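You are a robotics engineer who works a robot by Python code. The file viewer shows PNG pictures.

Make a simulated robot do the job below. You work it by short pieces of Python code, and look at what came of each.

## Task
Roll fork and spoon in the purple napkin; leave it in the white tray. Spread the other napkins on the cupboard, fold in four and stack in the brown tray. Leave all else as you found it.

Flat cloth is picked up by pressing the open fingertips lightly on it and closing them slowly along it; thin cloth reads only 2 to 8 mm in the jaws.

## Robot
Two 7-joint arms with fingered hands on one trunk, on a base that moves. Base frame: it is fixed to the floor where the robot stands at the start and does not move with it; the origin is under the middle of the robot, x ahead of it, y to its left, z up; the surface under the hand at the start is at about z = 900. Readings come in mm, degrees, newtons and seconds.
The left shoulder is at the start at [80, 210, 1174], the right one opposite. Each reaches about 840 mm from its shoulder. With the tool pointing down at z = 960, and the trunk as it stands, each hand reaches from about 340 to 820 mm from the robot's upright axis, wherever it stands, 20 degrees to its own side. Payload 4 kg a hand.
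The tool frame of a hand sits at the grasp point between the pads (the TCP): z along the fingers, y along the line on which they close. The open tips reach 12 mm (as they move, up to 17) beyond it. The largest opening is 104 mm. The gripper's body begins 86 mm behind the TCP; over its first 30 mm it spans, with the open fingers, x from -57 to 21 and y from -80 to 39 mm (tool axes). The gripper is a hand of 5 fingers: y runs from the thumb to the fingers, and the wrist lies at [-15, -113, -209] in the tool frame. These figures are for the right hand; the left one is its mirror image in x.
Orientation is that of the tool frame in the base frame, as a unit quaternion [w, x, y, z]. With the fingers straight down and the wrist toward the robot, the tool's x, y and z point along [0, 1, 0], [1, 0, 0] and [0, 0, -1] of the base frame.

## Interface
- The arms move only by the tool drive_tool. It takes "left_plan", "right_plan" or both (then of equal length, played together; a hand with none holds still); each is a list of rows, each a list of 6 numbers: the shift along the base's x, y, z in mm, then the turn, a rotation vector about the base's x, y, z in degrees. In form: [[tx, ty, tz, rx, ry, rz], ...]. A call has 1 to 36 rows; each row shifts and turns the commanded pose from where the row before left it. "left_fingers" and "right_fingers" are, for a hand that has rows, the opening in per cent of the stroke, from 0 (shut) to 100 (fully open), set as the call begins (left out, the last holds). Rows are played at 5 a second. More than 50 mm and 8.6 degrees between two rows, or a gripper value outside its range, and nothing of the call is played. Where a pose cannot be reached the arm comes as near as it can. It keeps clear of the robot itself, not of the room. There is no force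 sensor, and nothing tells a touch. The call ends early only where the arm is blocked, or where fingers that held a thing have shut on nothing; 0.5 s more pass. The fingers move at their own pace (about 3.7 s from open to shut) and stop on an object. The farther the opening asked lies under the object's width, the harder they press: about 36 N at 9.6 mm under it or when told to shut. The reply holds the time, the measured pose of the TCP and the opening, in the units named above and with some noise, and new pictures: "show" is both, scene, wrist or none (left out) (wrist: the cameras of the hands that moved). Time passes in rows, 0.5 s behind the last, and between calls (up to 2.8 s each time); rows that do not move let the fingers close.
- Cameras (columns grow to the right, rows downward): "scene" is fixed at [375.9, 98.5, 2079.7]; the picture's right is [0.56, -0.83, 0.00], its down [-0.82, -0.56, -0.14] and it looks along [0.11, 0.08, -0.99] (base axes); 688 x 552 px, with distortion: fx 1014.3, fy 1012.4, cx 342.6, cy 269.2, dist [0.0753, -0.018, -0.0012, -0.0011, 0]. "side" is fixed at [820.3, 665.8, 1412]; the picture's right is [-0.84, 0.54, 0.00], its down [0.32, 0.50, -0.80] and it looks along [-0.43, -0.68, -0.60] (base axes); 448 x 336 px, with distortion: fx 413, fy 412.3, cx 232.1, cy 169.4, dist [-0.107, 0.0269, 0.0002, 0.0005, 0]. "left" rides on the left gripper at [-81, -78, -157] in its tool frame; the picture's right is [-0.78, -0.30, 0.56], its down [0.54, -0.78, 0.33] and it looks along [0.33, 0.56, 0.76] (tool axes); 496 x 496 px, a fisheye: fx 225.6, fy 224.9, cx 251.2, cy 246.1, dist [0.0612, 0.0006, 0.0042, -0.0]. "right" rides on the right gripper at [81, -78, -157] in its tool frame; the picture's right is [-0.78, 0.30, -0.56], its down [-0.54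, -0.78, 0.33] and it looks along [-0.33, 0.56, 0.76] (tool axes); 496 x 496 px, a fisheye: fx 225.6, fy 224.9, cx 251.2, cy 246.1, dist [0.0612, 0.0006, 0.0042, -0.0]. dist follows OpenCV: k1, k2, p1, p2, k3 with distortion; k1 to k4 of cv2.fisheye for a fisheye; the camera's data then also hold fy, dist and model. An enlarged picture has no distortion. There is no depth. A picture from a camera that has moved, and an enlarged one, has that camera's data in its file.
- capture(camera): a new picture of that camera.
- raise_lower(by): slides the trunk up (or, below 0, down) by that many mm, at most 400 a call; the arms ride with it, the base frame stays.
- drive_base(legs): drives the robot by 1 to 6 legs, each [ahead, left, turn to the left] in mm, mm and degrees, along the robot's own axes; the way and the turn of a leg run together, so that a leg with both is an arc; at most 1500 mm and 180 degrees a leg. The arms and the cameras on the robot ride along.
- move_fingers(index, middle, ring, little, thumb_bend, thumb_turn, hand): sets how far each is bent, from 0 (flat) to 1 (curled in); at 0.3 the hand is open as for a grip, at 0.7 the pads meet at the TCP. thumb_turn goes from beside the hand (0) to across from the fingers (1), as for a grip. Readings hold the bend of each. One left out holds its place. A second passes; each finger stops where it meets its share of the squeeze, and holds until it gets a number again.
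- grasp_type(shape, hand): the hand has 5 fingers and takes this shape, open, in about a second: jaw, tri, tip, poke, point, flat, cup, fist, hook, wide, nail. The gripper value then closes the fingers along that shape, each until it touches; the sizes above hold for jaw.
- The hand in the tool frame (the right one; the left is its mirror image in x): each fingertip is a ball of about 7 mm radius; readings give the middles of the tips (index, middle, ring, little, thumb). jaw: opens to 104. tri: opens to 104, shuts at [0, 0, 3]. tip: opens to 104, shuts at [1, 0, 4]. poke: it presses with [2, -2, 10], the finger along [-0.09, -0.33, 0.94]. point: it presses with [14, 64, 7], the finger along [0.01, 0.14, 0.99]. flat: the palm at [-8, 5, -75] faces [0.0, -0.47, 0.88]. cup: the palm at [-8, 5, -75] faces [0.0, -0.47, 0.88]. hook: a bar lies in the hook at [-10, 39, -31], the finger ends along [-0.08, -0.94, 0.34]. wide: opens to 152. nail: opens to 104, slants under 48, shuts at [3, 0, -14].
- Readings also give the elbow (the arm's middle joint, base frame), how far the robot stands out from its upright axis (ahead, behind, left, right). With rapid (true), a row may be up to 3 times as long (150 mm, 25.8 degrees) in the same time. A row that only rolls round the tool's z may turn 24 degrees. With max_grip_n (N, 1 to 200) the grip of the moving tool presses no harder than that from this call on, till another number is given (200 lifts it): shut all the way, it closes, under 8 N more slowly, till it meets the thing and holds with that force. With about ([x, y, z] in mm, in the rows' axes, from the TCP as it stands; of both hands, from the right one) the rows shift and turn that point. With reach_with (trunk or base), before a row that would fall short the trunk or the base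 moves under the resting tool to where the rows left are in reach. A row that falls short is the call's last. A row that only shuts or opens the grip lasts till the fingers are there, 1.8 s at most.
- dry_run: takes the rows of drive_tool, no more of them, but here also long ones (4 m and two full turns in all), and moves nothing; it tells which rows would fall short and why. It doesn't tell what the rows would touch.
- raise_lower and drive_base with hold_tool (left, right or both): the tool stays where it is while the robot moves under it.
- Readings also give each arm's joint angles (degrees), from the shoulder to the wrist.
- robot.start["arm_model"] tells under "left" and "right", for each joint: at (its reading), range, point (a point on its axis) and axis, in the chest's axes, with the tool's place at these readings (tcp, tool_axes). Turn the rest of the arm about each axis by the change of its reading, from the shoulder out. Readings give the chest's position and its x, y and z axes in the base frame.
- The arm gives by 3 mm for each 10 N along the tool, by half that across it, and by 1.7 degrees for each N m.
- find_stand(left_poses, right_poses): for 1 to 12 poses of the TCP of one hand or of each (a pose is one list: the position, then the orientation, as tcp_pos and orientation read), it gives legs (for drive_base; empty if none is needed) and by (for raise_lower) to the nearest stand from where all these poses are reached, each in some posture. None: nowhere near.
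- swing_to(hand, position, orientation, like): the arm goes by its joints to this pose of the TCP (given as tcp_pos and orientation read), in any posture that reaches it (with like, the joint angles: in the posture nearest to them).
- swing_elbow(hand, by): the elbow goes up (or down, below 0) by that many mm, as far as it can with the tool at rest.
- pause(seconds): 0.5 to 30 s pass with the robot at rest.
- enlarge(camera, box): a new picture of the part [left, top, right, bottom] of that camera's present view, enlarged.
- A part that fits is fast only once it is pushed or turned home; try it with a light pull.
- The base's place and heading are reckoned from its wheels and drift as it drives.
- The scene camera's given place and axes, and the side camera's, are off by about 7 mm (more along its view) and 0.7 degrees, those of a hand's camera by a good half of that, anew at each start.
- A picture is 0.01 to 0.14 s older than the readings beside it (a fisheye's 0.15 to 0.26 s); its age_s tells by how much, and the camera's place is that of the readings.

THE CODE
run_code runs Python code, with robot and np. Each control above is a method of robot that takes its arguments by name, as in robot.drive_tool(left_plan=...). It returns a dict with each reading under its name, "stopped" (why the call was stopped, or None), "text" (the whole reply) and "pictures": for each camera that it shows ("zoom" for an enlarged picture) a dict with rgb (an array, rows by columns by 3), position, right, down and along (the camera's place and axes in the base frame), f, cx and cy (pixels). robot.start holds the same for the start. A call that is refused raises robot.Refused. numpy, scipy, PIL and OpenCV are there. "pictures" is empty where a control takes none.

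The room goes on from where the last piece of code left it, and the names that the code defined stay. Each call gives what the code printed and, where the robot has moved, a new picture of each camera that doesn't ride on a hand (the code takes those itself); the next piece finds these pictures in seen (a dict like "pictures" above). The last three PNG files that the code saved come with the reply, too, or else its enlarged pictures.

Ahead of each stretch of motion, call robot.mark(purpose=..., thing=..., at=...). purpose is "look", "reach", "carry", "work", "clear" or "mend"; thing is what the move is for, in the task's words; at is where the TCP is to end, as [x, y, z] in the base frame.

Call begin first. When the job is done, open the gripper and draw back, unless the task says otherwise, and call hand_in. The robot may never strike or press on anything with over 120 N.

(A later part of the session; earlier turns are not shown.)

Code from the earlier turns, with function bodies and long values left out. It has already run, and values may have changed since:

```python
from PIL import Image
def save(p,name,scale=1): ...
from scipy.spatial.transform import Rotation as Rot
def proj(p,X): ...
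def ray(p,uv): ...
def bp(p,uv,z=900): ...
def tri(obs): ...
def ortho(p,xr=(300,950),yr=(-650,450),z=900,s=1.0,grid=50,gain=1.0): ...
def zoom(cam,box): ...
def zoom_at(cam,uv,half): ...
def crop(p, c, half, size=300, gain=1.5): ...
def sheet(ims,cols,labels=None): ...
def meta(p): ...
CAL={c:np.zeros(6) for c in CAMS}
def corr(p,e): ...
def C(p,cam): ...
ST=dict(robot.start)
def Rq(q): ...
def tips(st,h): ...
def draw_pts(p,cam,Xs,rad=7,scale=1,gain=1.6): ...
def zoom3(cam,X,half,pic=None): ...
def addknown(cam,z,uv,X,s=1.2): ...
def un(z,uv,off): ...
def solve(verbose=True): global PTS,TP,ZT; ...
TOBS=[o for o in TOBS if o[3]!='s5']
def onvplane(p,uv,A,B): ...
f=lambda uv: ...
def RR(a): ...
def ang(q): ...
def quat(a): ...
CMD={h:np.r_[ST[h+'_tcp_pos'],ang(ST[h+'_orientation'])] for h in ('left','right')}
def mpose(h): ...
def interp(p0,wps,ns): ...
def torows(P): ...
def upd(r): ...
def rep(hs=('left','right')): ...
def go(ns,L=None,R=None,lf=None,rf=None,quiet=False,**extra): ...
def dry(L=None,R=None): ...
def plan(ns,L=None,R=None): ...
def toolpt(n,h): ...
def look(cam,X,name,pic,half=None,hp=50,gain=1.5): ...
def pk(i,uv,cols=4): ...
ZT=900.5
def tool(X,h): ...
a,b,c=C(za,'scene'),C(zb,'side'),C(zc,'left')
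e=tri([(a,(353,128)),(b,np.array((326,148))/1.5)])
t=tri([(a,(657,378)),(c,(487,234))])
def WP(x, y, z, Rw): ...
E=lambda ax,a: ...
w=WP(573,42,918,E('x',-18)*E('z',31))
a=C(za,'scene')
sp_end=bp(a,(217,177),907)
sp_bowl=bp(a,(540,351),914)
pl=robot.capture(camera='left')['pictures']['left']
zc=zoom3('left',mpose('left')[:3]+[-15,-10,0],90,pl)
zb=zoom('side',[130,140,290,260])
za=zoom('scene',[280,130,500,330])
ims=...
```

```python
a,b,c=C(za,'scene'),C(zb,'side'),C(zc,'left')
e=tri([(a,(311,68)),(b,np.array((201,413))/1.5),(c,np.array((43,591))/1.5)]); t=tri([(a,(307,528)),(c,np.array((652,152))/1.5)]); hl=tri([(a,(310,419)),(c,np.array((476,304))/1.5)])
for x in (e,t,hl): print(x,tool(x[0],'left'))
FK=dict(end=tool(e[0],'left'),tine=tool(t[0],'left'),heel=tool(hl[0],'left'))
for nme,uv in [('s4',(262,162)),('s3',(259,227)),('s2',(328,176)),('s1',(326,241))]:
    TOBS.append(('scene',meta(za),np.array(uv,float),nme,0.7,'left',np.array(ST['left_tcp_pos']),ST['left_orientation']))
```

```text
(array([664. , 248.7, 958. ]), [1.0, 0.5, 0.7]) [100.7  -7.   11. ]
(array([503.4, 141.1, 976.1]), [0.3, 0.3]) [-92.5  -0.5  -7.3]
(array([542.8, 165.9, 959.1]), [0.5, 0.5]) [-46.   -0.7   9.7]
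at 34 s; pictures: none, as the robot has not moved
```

```python
go([10,6],L=[[579,60,965,-8,0,-3],[579,43,930,-2,0,-5]])
robot.mark(purpose='clear',thing='fork',at=[560,80,985])
go([4],L=[CMD['left']],lf=22,quiet=True)
go([4,6],L=[[577,46,962,-2,0,-3],[520,150,985,0,0,0]])
pl=robot.capture(camera='left')['pictures']['left']; zc=zoom3('left',[575,40,915],90,pl)
zb=zoom('side',[120,130,280,250]); za=zoom('scene',[370,230,590,420])
for n,i in zip('abc',[za,zb,zc]): Image.fromarray(np.clip(i['rgb']*1.4,0,255).astype(np.uint8)).resize((int(i['rgb'].shape[1]*1.5),int(i['rgb'].shape[0]*1.5)),Image.LANCZOS).save(n+'.png')
```

```text
left pose [578.6  42.4 931.2  -2.2   0.1  -5. ] err [-0.4 -0.6  1.2 -0.2  0.1 -0. ] w 0.0 bend [0.67, 0.7, 1.0, 1.0, 0.7, 1.0] 
   J [23.1, 69.2, -74.5, 87.3, 39.5, -78.8, 57.6] elbow [329.0, 337.0, 1063.0]
t 37.7 stopped None chest [3.5, 0.5, 1174.3]
left pose [519.6 149.5 986.4  -0.2  -0.   -0.3] err [-0.4 -0.5  1.4 -0.2 -0.  -0.3] w 22.9 bend [0.6, 0.61, 0.95, 0.96, 0.61, 1.0] 
   J [41.6, 73.0, -71.2, 106.5, 46.8, -90.8, 53.1] elbow [280.0, 413.0, 1079.0]
t 42.0 stopped None chest [3.2, 0.9, 1173.1]
at 42 s; pictures: scene, side, a.png, b.png, c.png
```

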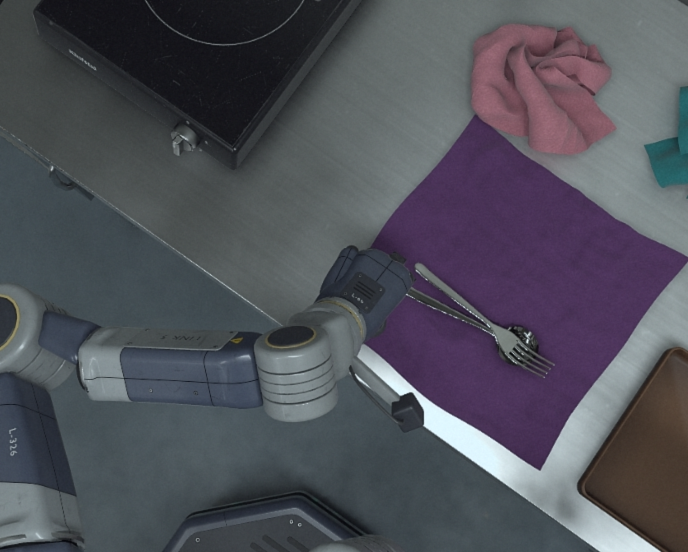

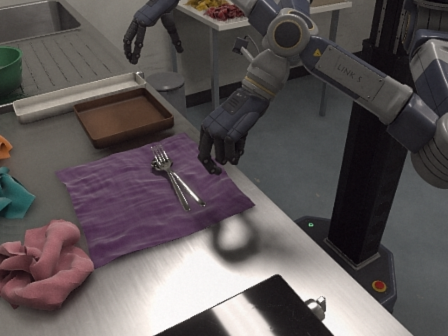

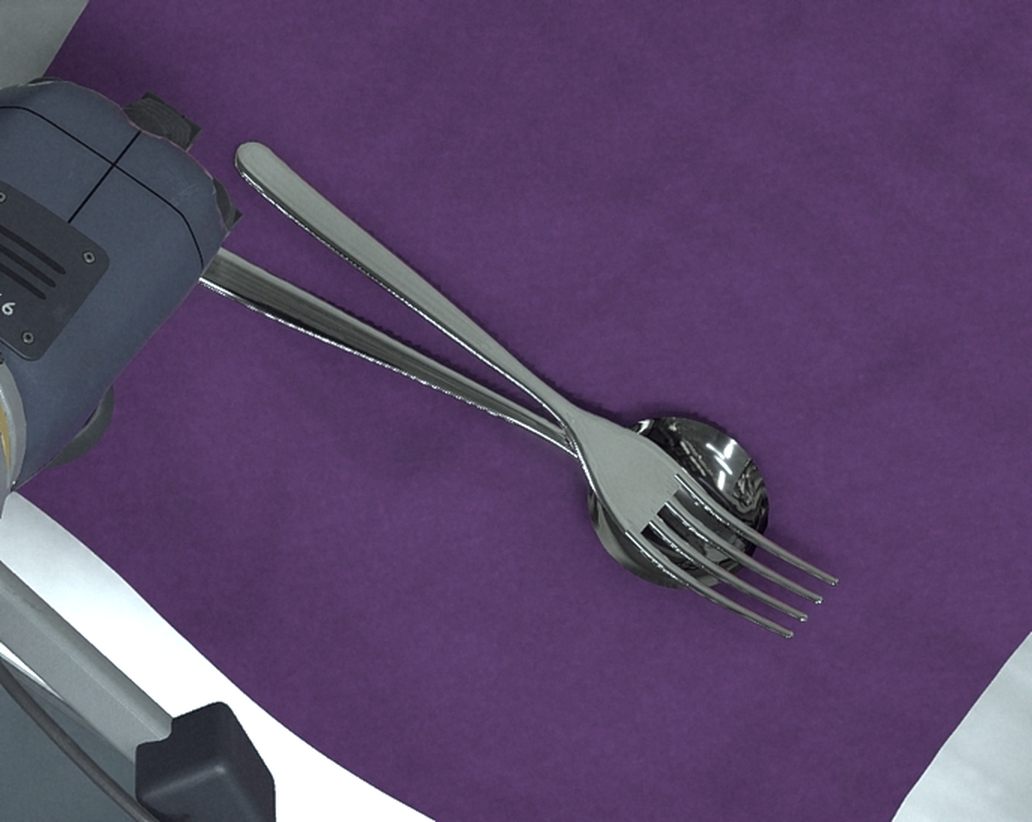

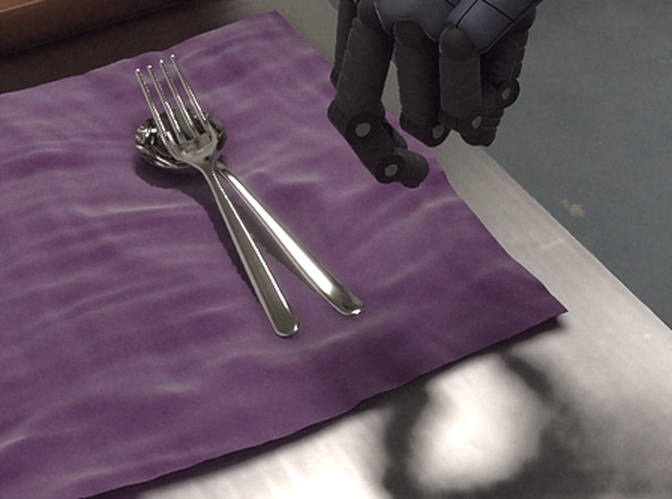

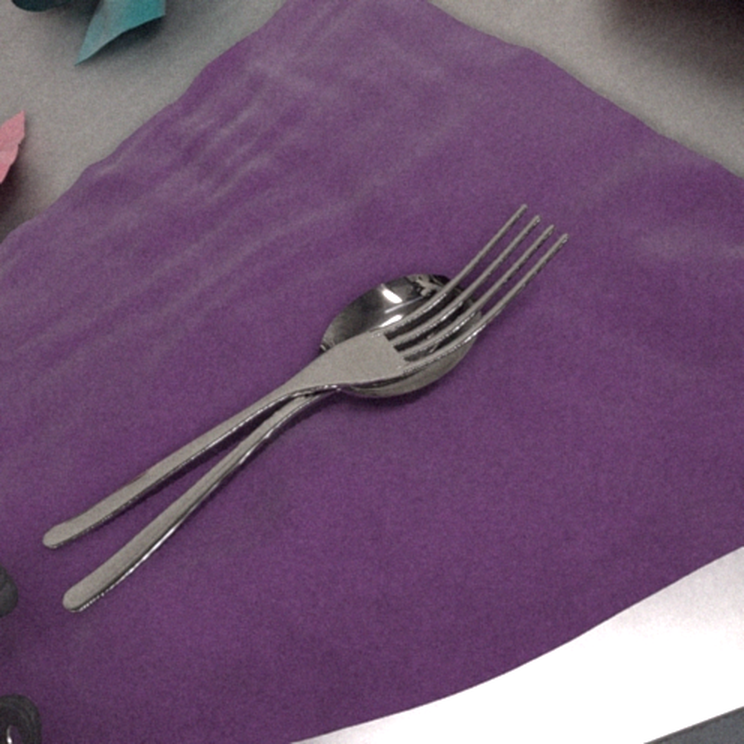

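```python
robot.mark(purpose='reach',thing='near edge of the purple napkin',at=[492,170,909])
r=robot.grasp_type(shape='tri',hand='right'); upd(r)
dry(L=[[494,170,935,0,-2,0],[494,170,909,0,-2,0],[550,170,970,0,10,0],[620,170,920,0,22,0]],R=[[488,-72,935,0,-2,0],[488,-72,909,0,-2,0],[550,-72,970,0,10,0],[615,-72,925,0,22,0]])
go([8,5],L=[[500,166,955,0,-1,0],[494,170,928,0,-2,0]],R=[[486,-100,985,0,-1,0],[488,-72,928,0,-2,0]],lf=32,rf=32)
def handviews(X={},half=60,name='a.png',gain=1.3,hs=('left','right'),scale=1.4):
    ims=[];out={}
    for h in hs:
        p=robot.capture(camera=h)['pictures'][h]; z=zoom3(h,X.get(h,mpose(h)[:3]+[0,0,-10]),half,p); out[h]=z; out[h+'_full']=p
        ims.append(draw_pts(z,h,tips(ST,h)[[0,1,4]],scale=scale,gain=gain))
    sheet(ims,2).save(name); return out
HV=handviews()
ims=[ortho(C(HV[h],h),xr=(440,560),yr=(y-60,y+60),z=904,s=5,grid=10) for h,y in (('left',170),('right',-72))]
sheet(ims,2).save('b.png'); print(tips(ST,'left'),tips(ST,'right'))
```

```text
every row is in reach
left fingertips at the last pose, as now bent (base frame): [[636.0, 161.0, 910.0], [636.0, 178.0, 910.0], [634.0, 194.0, 975.0], [635.0, 206.0, 982.0], [601.0, 169.0, 925.0]]
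right fingertips at the last pose, as now bent (base frame): [[666.0, -64.0, 901.0], [667.0, -82.0, 900.0], [627.0, -98.0, 977.0], [627.0, -109.0, 982.0], [558.0, -73.0, 946.0]]
left pose [493.6 169.1 929.4   0.2  -1.7   0.1] err [-0.4 -0.9  1.4  0.2  0.3  0.1] w 32.6 bend [0.57, 0.57, 0.95, 0.96, 0.57, 1.0] 
   J [51.0, 64.6, -81.7, 113.6, 36.9, -84.8, 54.2] elbow [234.0, 432.0, 1042.0]
right pose [486.7 -72.8 928.3  -0.2  -2.1   0. ] err [-1.3 -0.8  0.3 -0.2 -0.1  0. ] w 34.0 bend [0.57, 0.58, 0.95, 0.96, 0.56, 1.0] 
   J [-77.1, 61.2, 78.0, 110.2, -49.0, -74.0, -25.0] elbow [119.0, 49.0, 1025.0]
t 46.0 stopped None chest [2.7, 1.4, 1173.3]
[[518.1 161.6 926.3]
 [517.2 177.6 926.3]
 [485.3 194.  984.2]
 [483.7 205.7 991.4]
 [468.5 168.9 926. ]] [[ 511.1  -63.6  924.6]
 [ 510.4  -81.5  925.3]
 [ 478.   -98.1  983.2]
 [ 477.6 -109.9  989.5]
 [ 462.8  -73.1  923.5]]
at 46 s; pictures: scene, side, a.png, b.png
```

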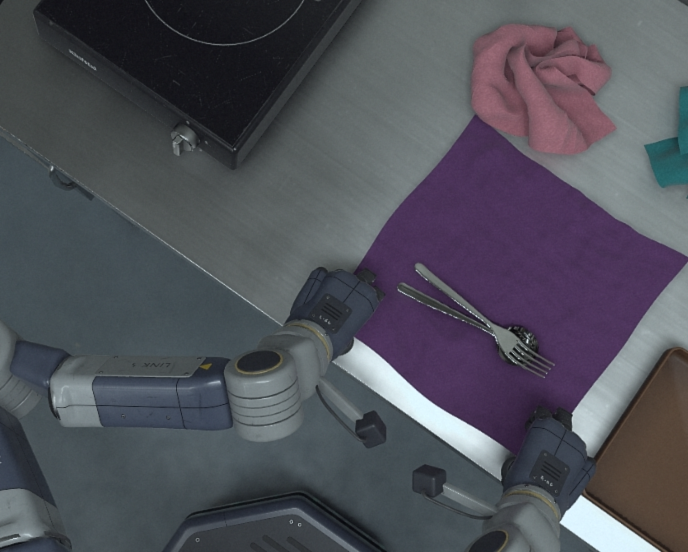

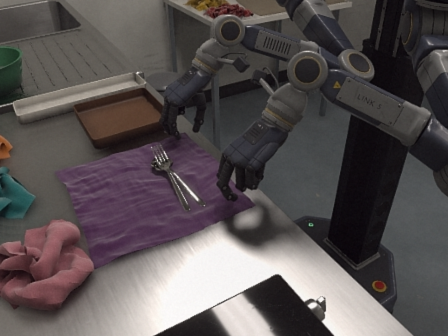

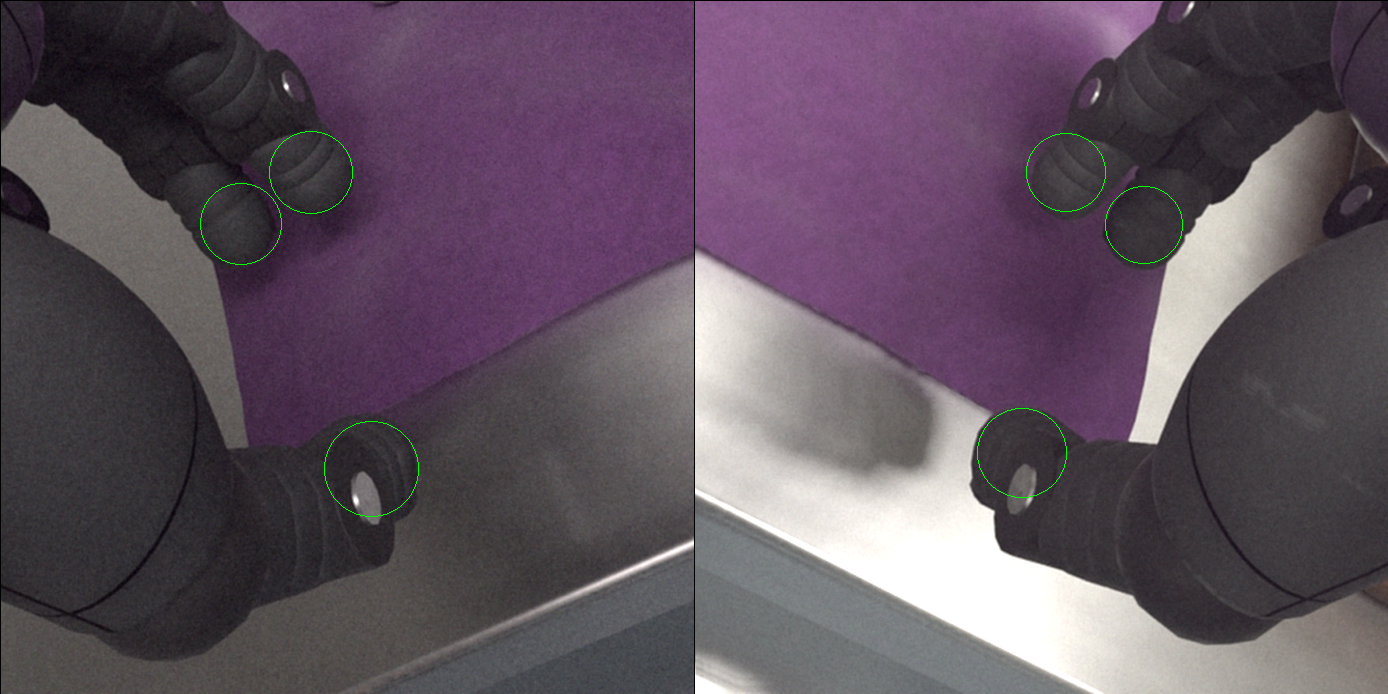

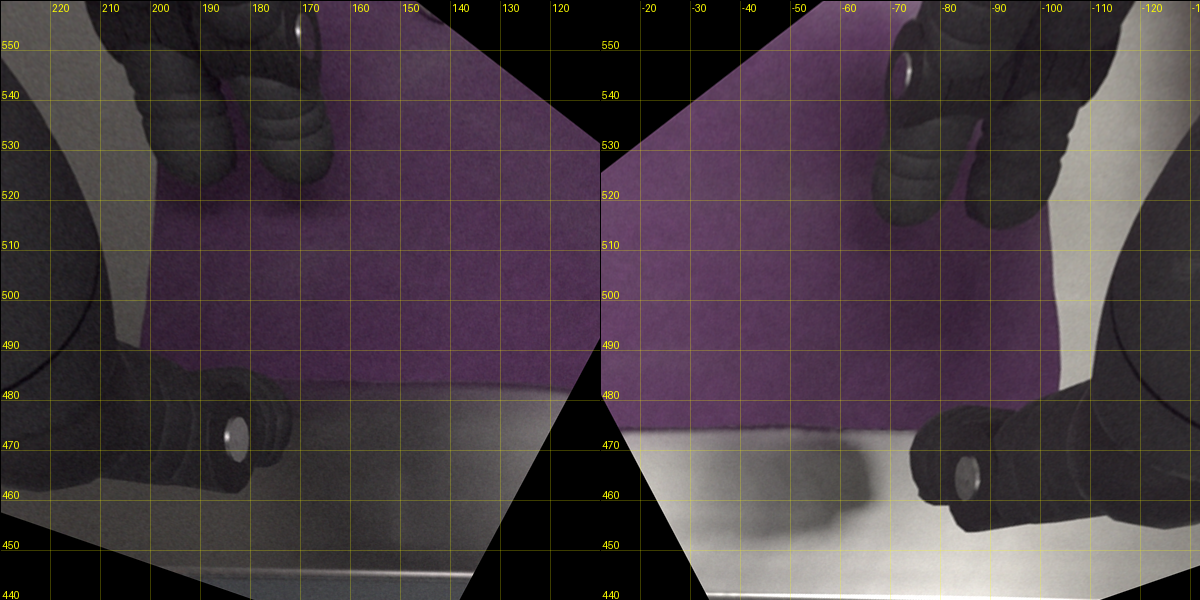

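```python
go([3,2],L=[[494,170,912,0,-2,0],[494,170,907.8,0,-2,0]],R=[[485,-72,913,0,-1.5,0],[485,-72,908.8,0,-1.5,0]])
print(tips(ST,'left')[[0,1,4]],tips(ST,'right')[[0,1,4]])
HV=handviews(half=50)
```

```text
left pose [493.  169.7 912.6   0.2  -1.6  -0. ] err [-1.  -0.3  4.8  0.2  0.4 -0. ] w 32.9 bend [0.57, 0.57, 0.95, 0.96, 0.56, 1.0] 
   J [52.2, 62.2, -84.1, 112.8, 34.3, -82.5, 53.8] elbow [226.9, 431.0, 1032.1]
right pose [483.5 -73.4 912.4  -0.   -1.5   0.1] err [-1.5 -1.4  3.6 -0.  -0.   0.1] w 34.0 bend [0.57, 0.58, 0.95, 0.96, 0.57, 1.0] 
   J [-77.9, 59.1, 80.2, 109.7, -47.0, -72.8, -24.4] elbow [114.0, 44.0, 1017.0]
t 47.4 stopped None chest [0.9, 1.2, 1173.6]
[[517.5 162.2 909.5]
 [516.6 178.2 909.5]
 [469.  169.8 909.1]] [[507.8 -64.1 908.5]
 [507.2 -82.  909.1]
 [459.5 -72.6 908.1]]
at 47 s; pictures: scene, side, a.png
```

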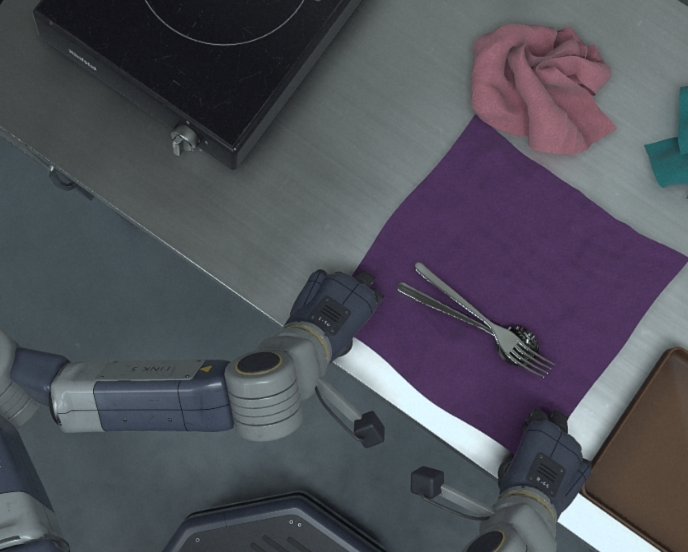

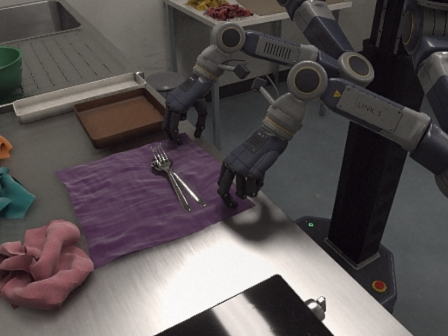

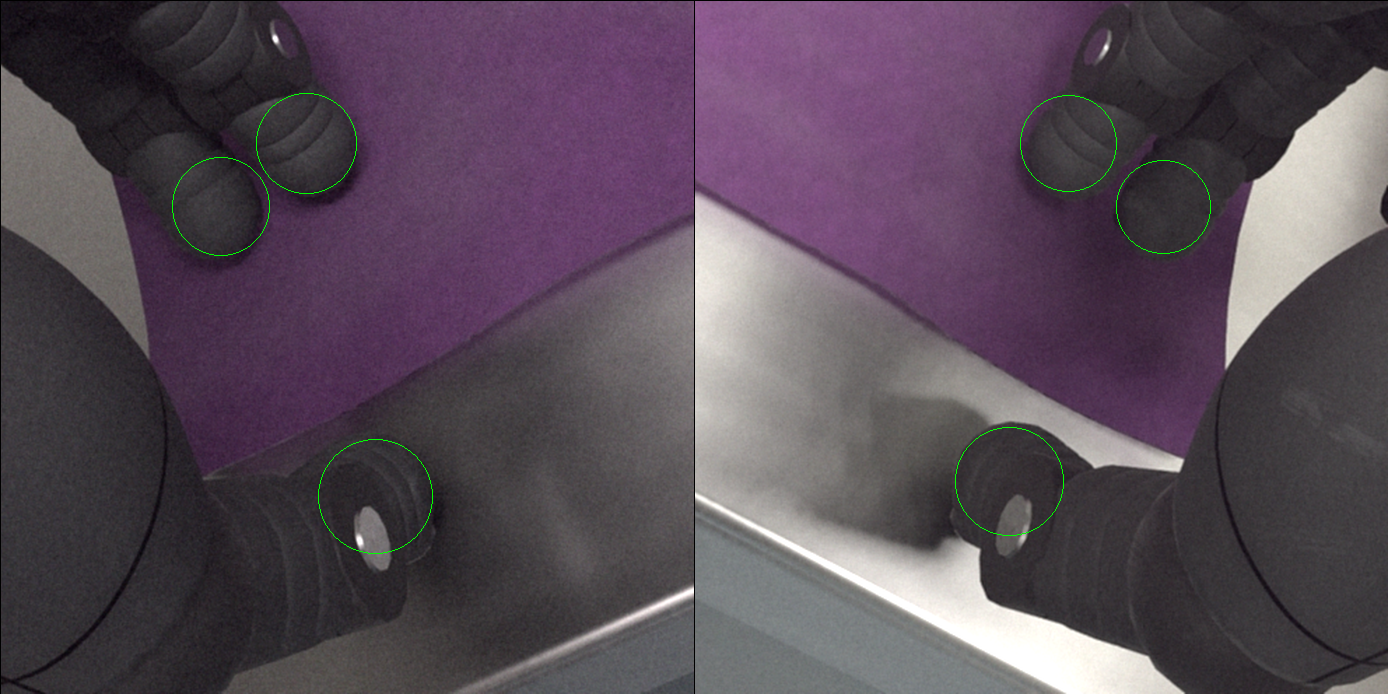

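```python
robot.mark(purpose='work',thing='near edge of the purple napkin',at=[494,170,912])
go([2,7],L=[[494,170,909.5,0,-2,0]]*2,R=[[485,-72,910.3,0,-1.5,0]]*2,lf=0,rf=0,max_grip_n=7)
print(ST['left_fingertips'],ST['right_fingertips'])
HV=handviews(half=50,gain=1.6)
zb=zoom('side',[150,100,290,230]); save(zb,'b.png',2)
```

```text
left pose [493.1 169.  912.7   0.2  -2.2  -0.2] err [-0.9 -1.   3.2  0.2 -0.2 -0.2] w 0.0 bend [0.7, 0.71, 1.0, 1.0, 0.7, 1.0] 
   J [52.5, 61.9, -84.4, 113.2, 33.6, -82.1, 54.0] elbow [225.0, 431.0, 1030.0]
right pose [482.8 -72.7 912.8   0.   -1.6   0. ] err [-2.2 -0.7  2.5  0.  -0.1  0. ] w 0.0 bend [0.71, 0.71, 1.0, 1.0, 0.7, 1.0] 
   J [-78.2, 59.1, 80.1, 109.9, -47.1, -72.9, -24.3] elbow [113.0, 44.0, 1016.0]
t 50.9 stopped None chest [1.3, 1.4, 1173.4]
[[-8.3, 1.3, 3.7], [10.2, 0.7, 3.8], [24.6, -5.3, -64.8], [36.2, -4.8, -72.1], [0.4, -6.6, 2.4]] [[8.1, -0.8, 2.4], [-8.4, 0.5, 4.3], [-25.4, -6.1, -65.2], [-36.2, -6.0, -70.0], [-1.9, -6.2, 4.4]]
at 51 s; pictures: scene, side, a.png, b.png
```

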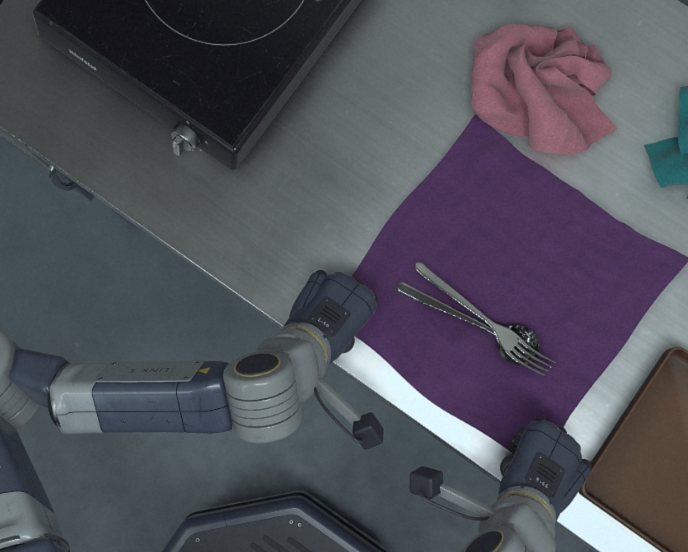

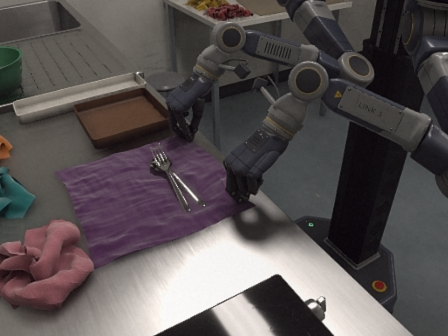

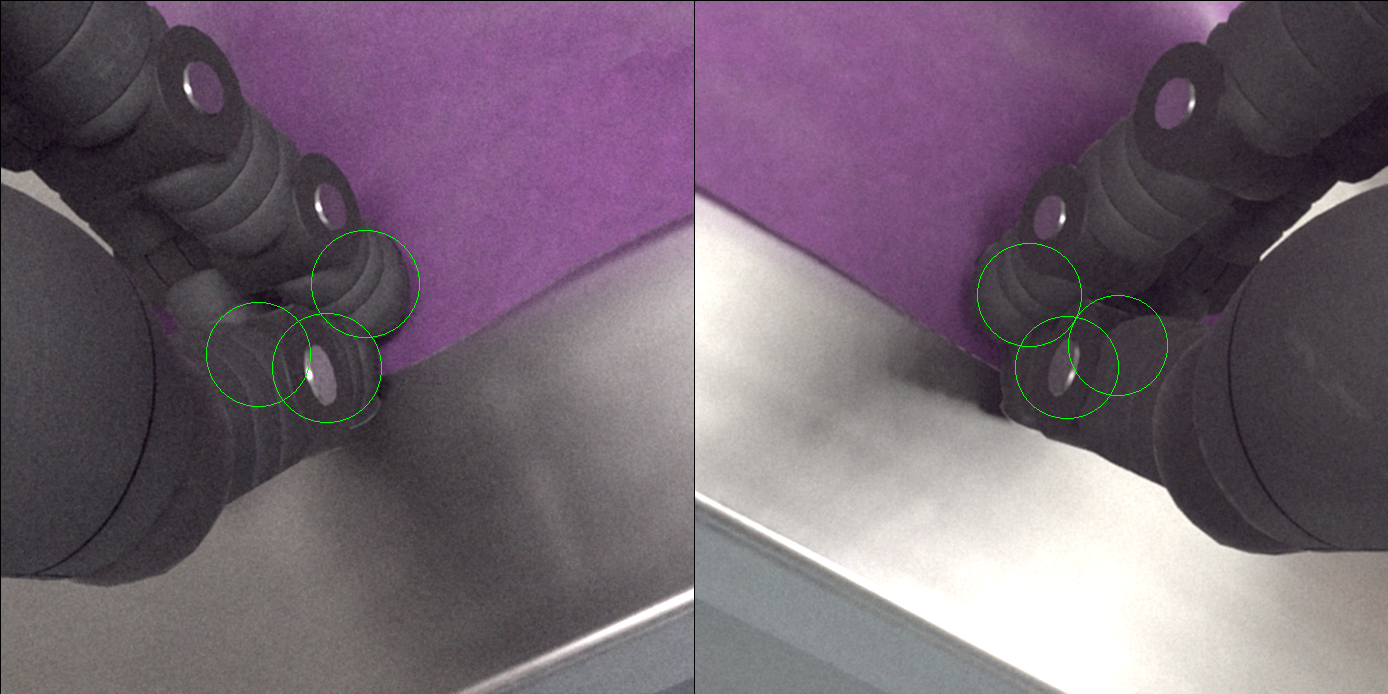

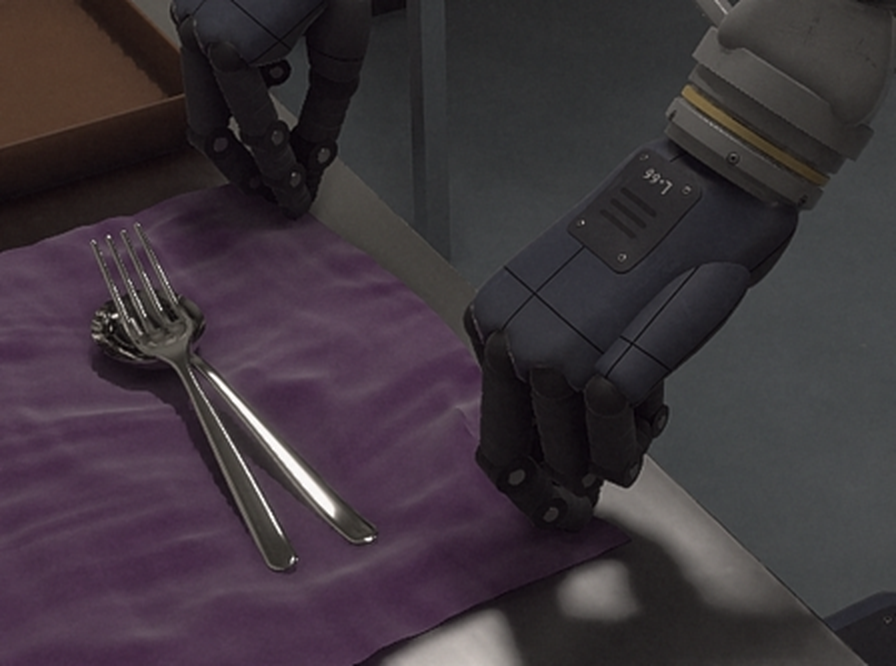

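```python
go([5],L=[[497,170,932,0,0,0]],R=[[488,-72,933,0,0,0]],lf=0,rf=0,max_grip_n=20)
print(ST['left_fingertips'],ST['right_fingertips'])
HV=handviews(half=50,gain=1.6)
zb=zoom('side',[150,100,290,230]); save(zb,'b.png',2)
```

```text
left pose [496.1 168.6 932.7   0.2  -0.    0.2] err [-0.9 -1.4  0.7  0.2 -0.   0.2] w 0.0 bend [0.7, 0.71, 0.99, 1.0, 0.71, 1.0] 
   J [49.6, 65.1, -79.6, 111.9, 39.1, -86.3, 52.9] elbow [240.0, 429.0, 1044.0]
right pose [486.6 -73.3 933.6   0.    0.    0.2] err [-1.4 -1.3  0.6  0.   0.   0.2] w 0.0 bend [0.7, 0.71, 0.99, 0.99, 0.72, 1.0] 
   J [-75.0, 62.6, 76.2, 109.1, -50.8, -76.9, -25.3] elbow [130.0, 50.0, 1031.0]
t 53.1 stopped None chest [2.7, 1.4, 1173.3]
[[-9.2, 3.8, 4.2], [10.6, 1.7, 2.7], [24.3, -5.5, -60.8], [36.5, -6.5, -66.2], [-0.1, -3.8, 1.7]] [[8.9, 2.7, 4.1], [-8.6, 3.2, 3.5], [-24.8, -6.1, -60.6], [-36.9, -8.0, -66.0], [-0.8, -4.0, 2.4]]
at 53 s; pictures: scene, side, a.png, b.png
```

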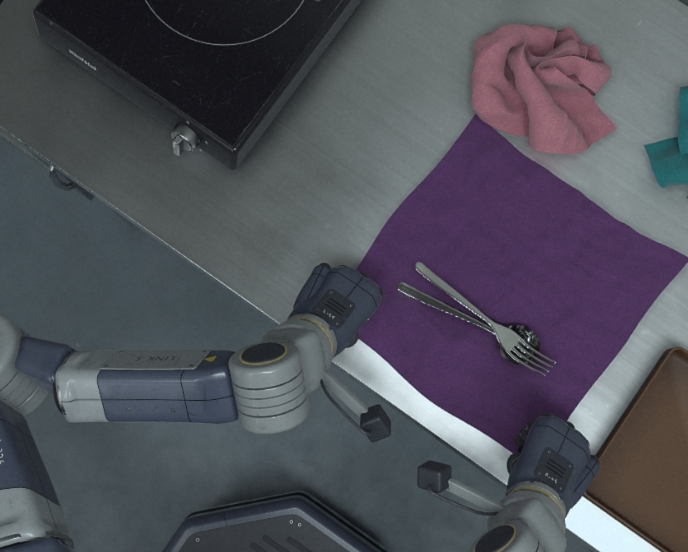

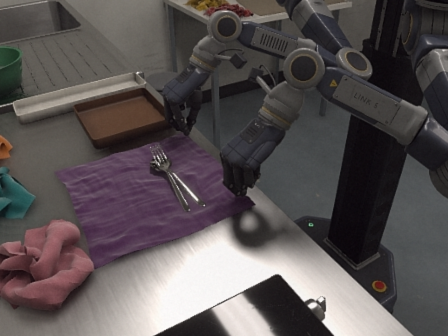

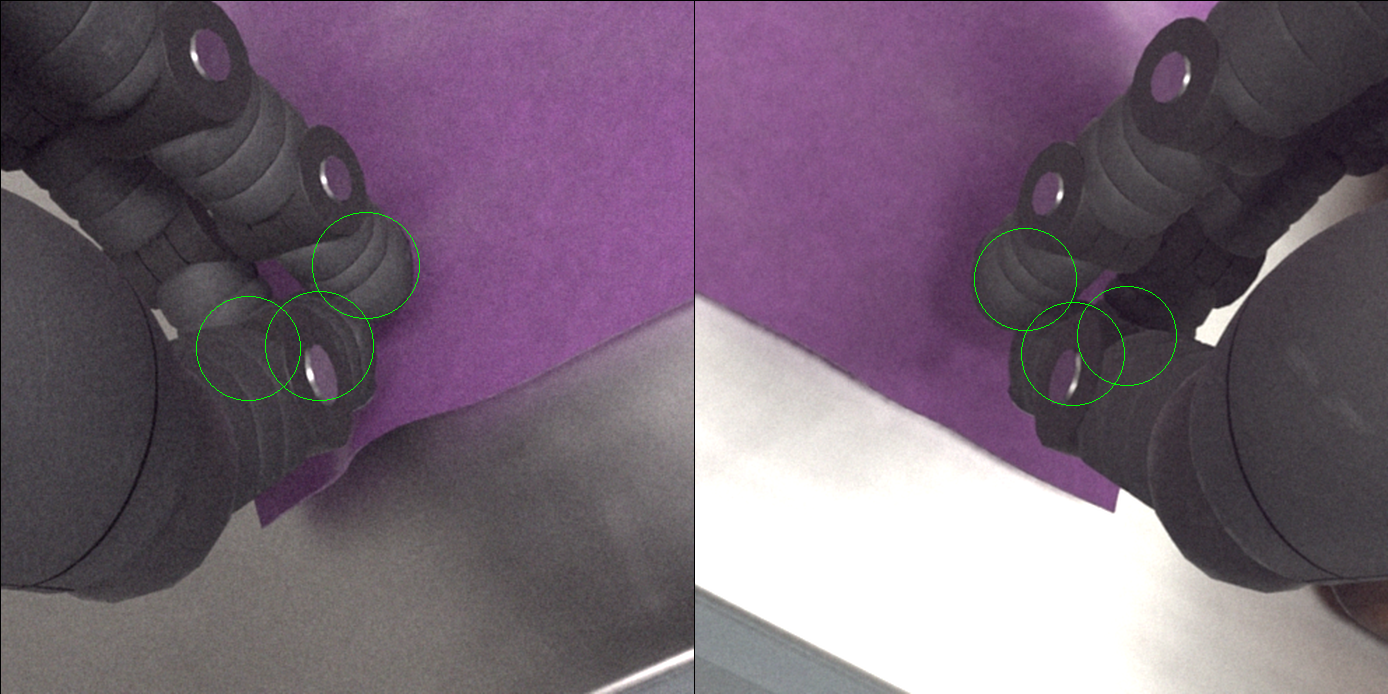

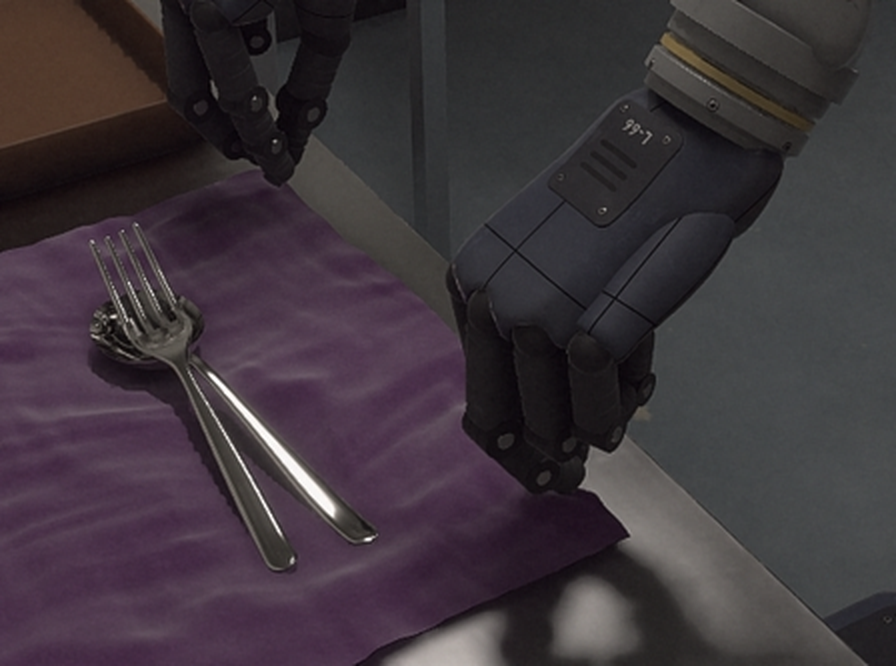

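```python
robot.mark(purpose='mend',thing='near edge of the purple napkin',at=[507,170,912])
go([4,4],L=[[507,171,920,0,0.5,0],[508,171,909.7,0,0.5,0]],R=[[498,-71,921,0,0.5,0],[499,-71,910.3,0,0.5,0]],lf=25,rf=25)
print(tips(ST,'left')[[0,1,4]],tips(ST,'right')[[0,1,4]])
HV=handviews(half=50,gain=1.6,name='a.png')
go([4],L=[CMD['left']],R=[CMD['right']],lf=10,rf=10,max_grip_n=7)
HV=handviews(half=50,gain=1.6,name='b.png')
```

```text
left pose [507.7 169.6 912.4   0.2   0.3   0. ] err [-0.3 -1.4  2.7  0.2 -0.2  0. ] w 27.8 bend [0.6, 0.6, 0.95, 0.96, 0.59, 1.0] 
   J [49.6, 63.6, -82.1, 108.4, 37.4, -82.3, 52.1] elbow [238.0, 426.0, 1038.0]
right pose [497.8 -72.1 912.    0.    0.1   0.1] err [-1.2 -1.1  1.7  0.  -0.4  0.1] w 27.4 bend [0.6, 0.6, 0.95, 0.96, 0.59, 1.0] 
   J [-74.2, 61.0, 78.8, 105.8, -48.5, -73.3, -24.5] elbow [132.0, 46.0, 1025.0]
t 55.2 stopped None chest [2.0, 1.4, 1174.0]
[[527.9 160.4 909.5]
 [527.5 178.3 908.9]
 [486.3 171.1 908.4]] [[517.3 -63.6 907.8]
 [517.4 -79.6 909.2]
 [476.4 -71.8 909.6]]
left pose [507.3 169.8 911.3   0.2   0.5   0. ] err [-0.7 -1.2  1.6  0.2 -0.   0. ] w 10.7 bend [0.7, 0.7, 1.0, 1.0, 0.66, 1.0] 
   J [49.5, 63.6, -82.1, 108.3, 37.5, -82.4, 52.0] elbow [238.0, 426.0, 1038.0]
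right pose [497.8 -72.2 911.7   0.    0.1   0.1] err [-1.2 -1.2  1.4  0.  -0.4  0.1] w 7.4 bend [0.7, 0.69, 1.0, 1.0, 0.67, 1.0] 
   J [-74.2, 61.0, 78.8, 105.8, -48.6, -73.4, -24.6] elbow [132.0, 46.0, 1025.0]
t 57.3 stopped None chest [2.3, 1.4, 1173.9]
at 58 s; pictures: scene, side, a.png, b.png
```

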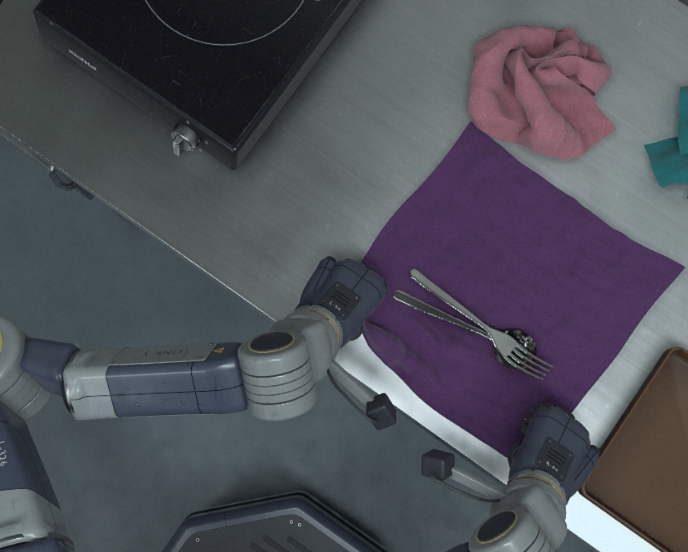

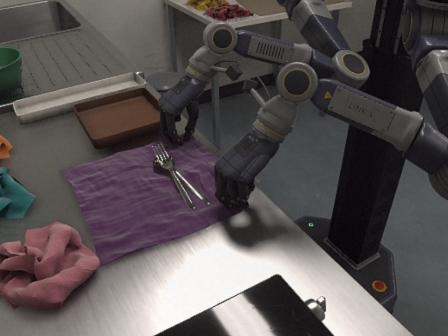

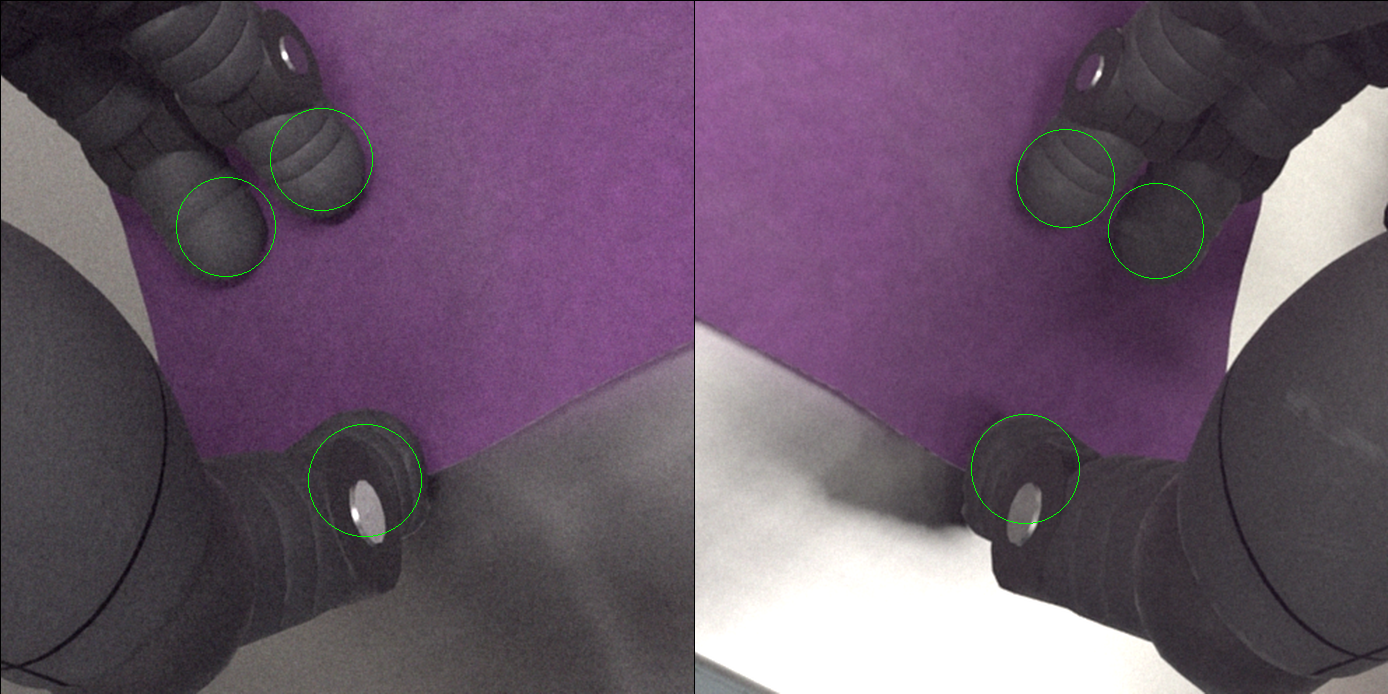

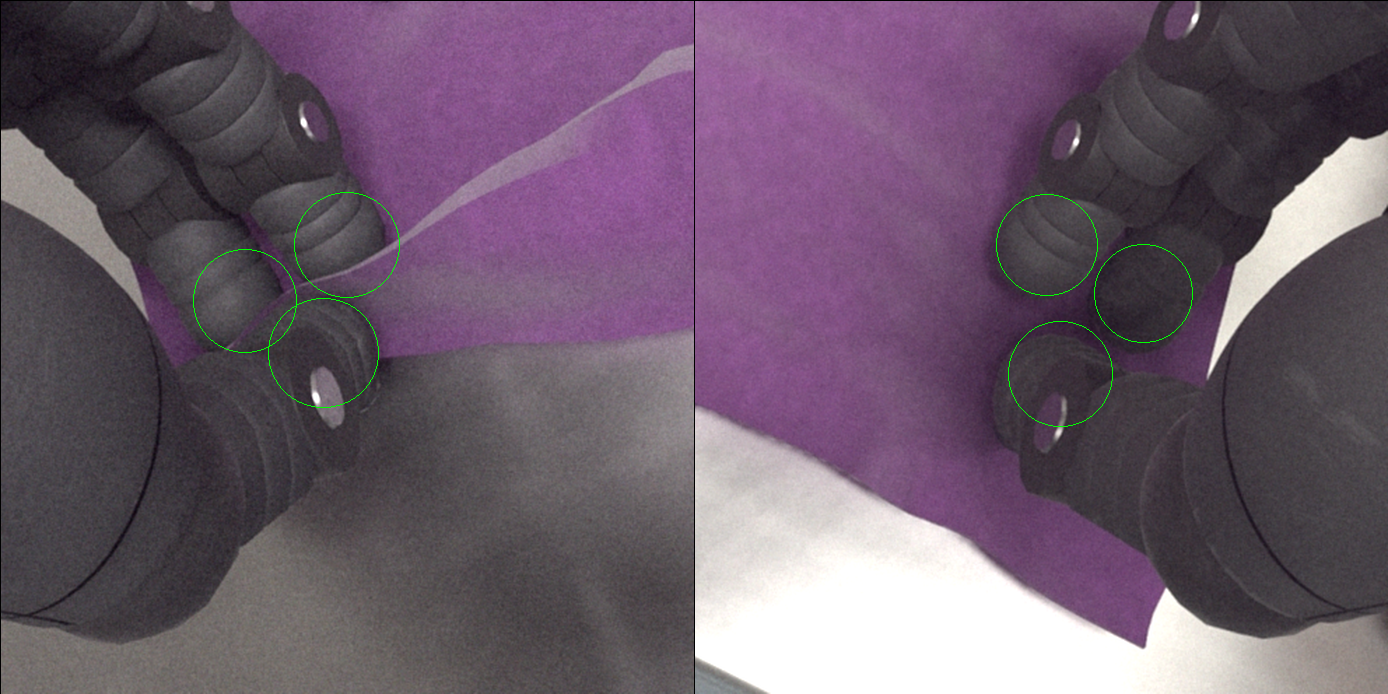

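```python
ims=[ortho(C(HV[h+'_full'],h),xr=(430,590),yr=(y-80,y+80),z=903,s=4,grid=10,gain=1.3) for h,y in (('left',150),('right',-52))]
sheet(ims,2).save('b.png'); print(tips(ST,'left')[[0,1,4]],tips(ST,'right')[[0,1,4]])
zb=zoom('side',[170,120,280,230]); save(zb,'a.png',2)
```

```text
[[514.7 161.6 908.1]
 [515.2 178.4 909. ]
 [502.1 169.  910.7]] [[505.8 -64.3 908.8]
 [507.1 -81.  909.4]
 [489.8 -72.2 910. ]]
at 58 s; pictures: b.png, a.png
```

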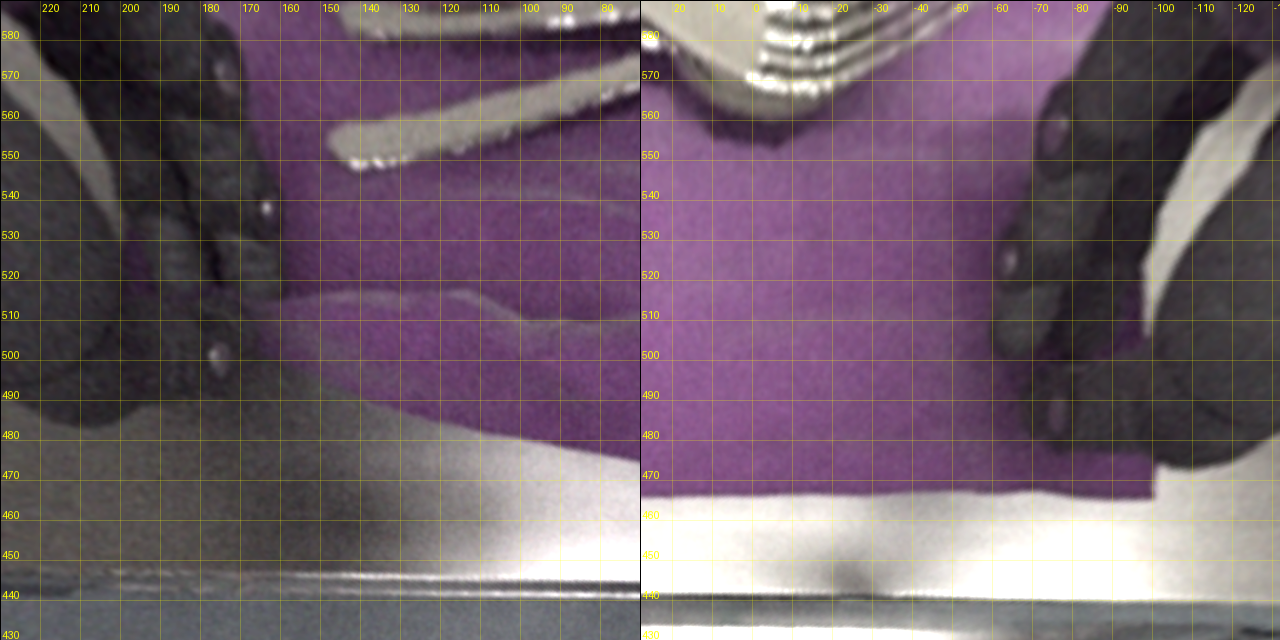

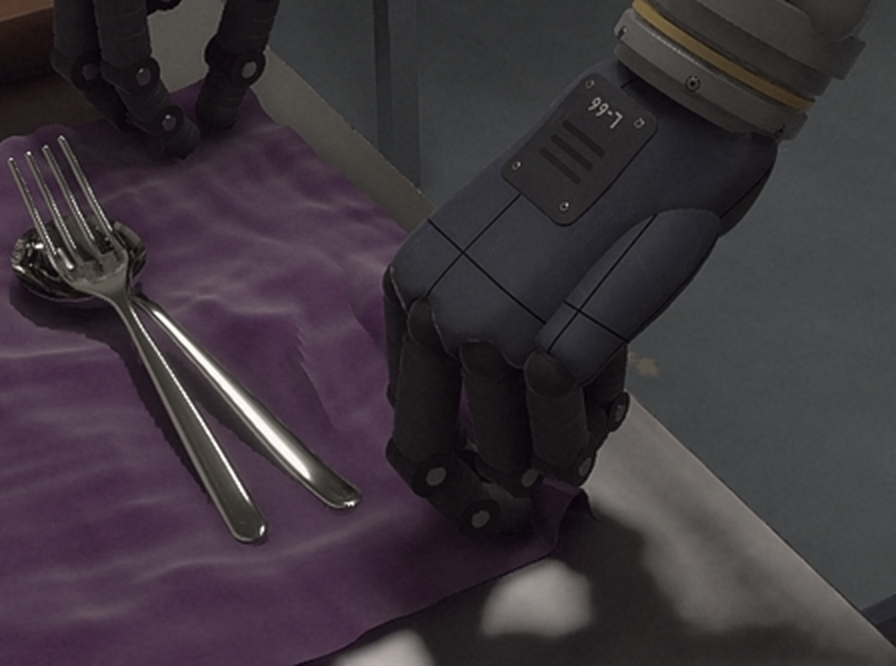

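```python
go([2,2,3],L=[CMD['left']]*3,R=[[497,-71,918,0,0,0],[492.5,-71,918,0,-0.4,0],[492,-71,909,0,-0.4,0]],lf=0,rf=25,max_grip_n=7)
go([6],R=[CMD['right']],rf=0,max_grip_n=7)
print(ST['left_fingertips'],ST['right_fingertips'])
HV=handviews(half=50,gain=1.6,name='b.png')
```

```text
left pose [507.  169.9 911.4   0.2   0.5   0. ] err [-1.  -1.1  1.7  0.2 -0.   0. ] w 5.2 bend [0.71, 0.71, 1.0, 1.0, 0.68, 1.0] 
   J [49.5, 63.6, -82.1, 108.3, 37.5, -82.4, 52.0] elbow [238.0, 426.0, 1038.0]
right pose [490.5 -72.1 912.3   0.   -0.5  -0.2] err [-1.5 -1.1  3.3  0.  -0.1 -0.2] w 25.2 bend [0.6, 0.6, 0.95, 0.96, 0.6, 1.0] 
   J [-76.1, 59.9, 79.2, 107.6, -48.1, -73.3, -24.2] elbow [123.0, 45.0, 1020.0]
t 59.6 stopped None chest [1.9, 1.4, 1174.0]
right pose [490.9 -71.7 913.1   0.   -0.6  -0.2] err [-1.1 -0.7  4.1  0.  -0.2 -0.2] w 0.0 bend [0.71, 0.71, 1.0, 1.0, 0.7, 1.0] 
   J [-76.0, 60.0, 79.0, 107.5, -48.2, -73.3, -24.2] elbow [123.0, 45.0, 1021.0]
t 62.6 stopped None chest [1.8, 1.4, 1173.9]
[[-8.0, 6.8, 3.4], [9.2, 6.4, 3.2], [25.9, -4.6, -65.7], [37.5, -6.2, -71.1], [0.2, -6.4, 0.4]] [[9.6, -0.8, 2.3], [-7.5, 2.9, 5.0], [-26.1, -4.6, -64.6], [-37.2, -6.6, -70.9], [0.1, -8.7, 3.7]]
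at 63 s; pictures: scene, side, b.png
```

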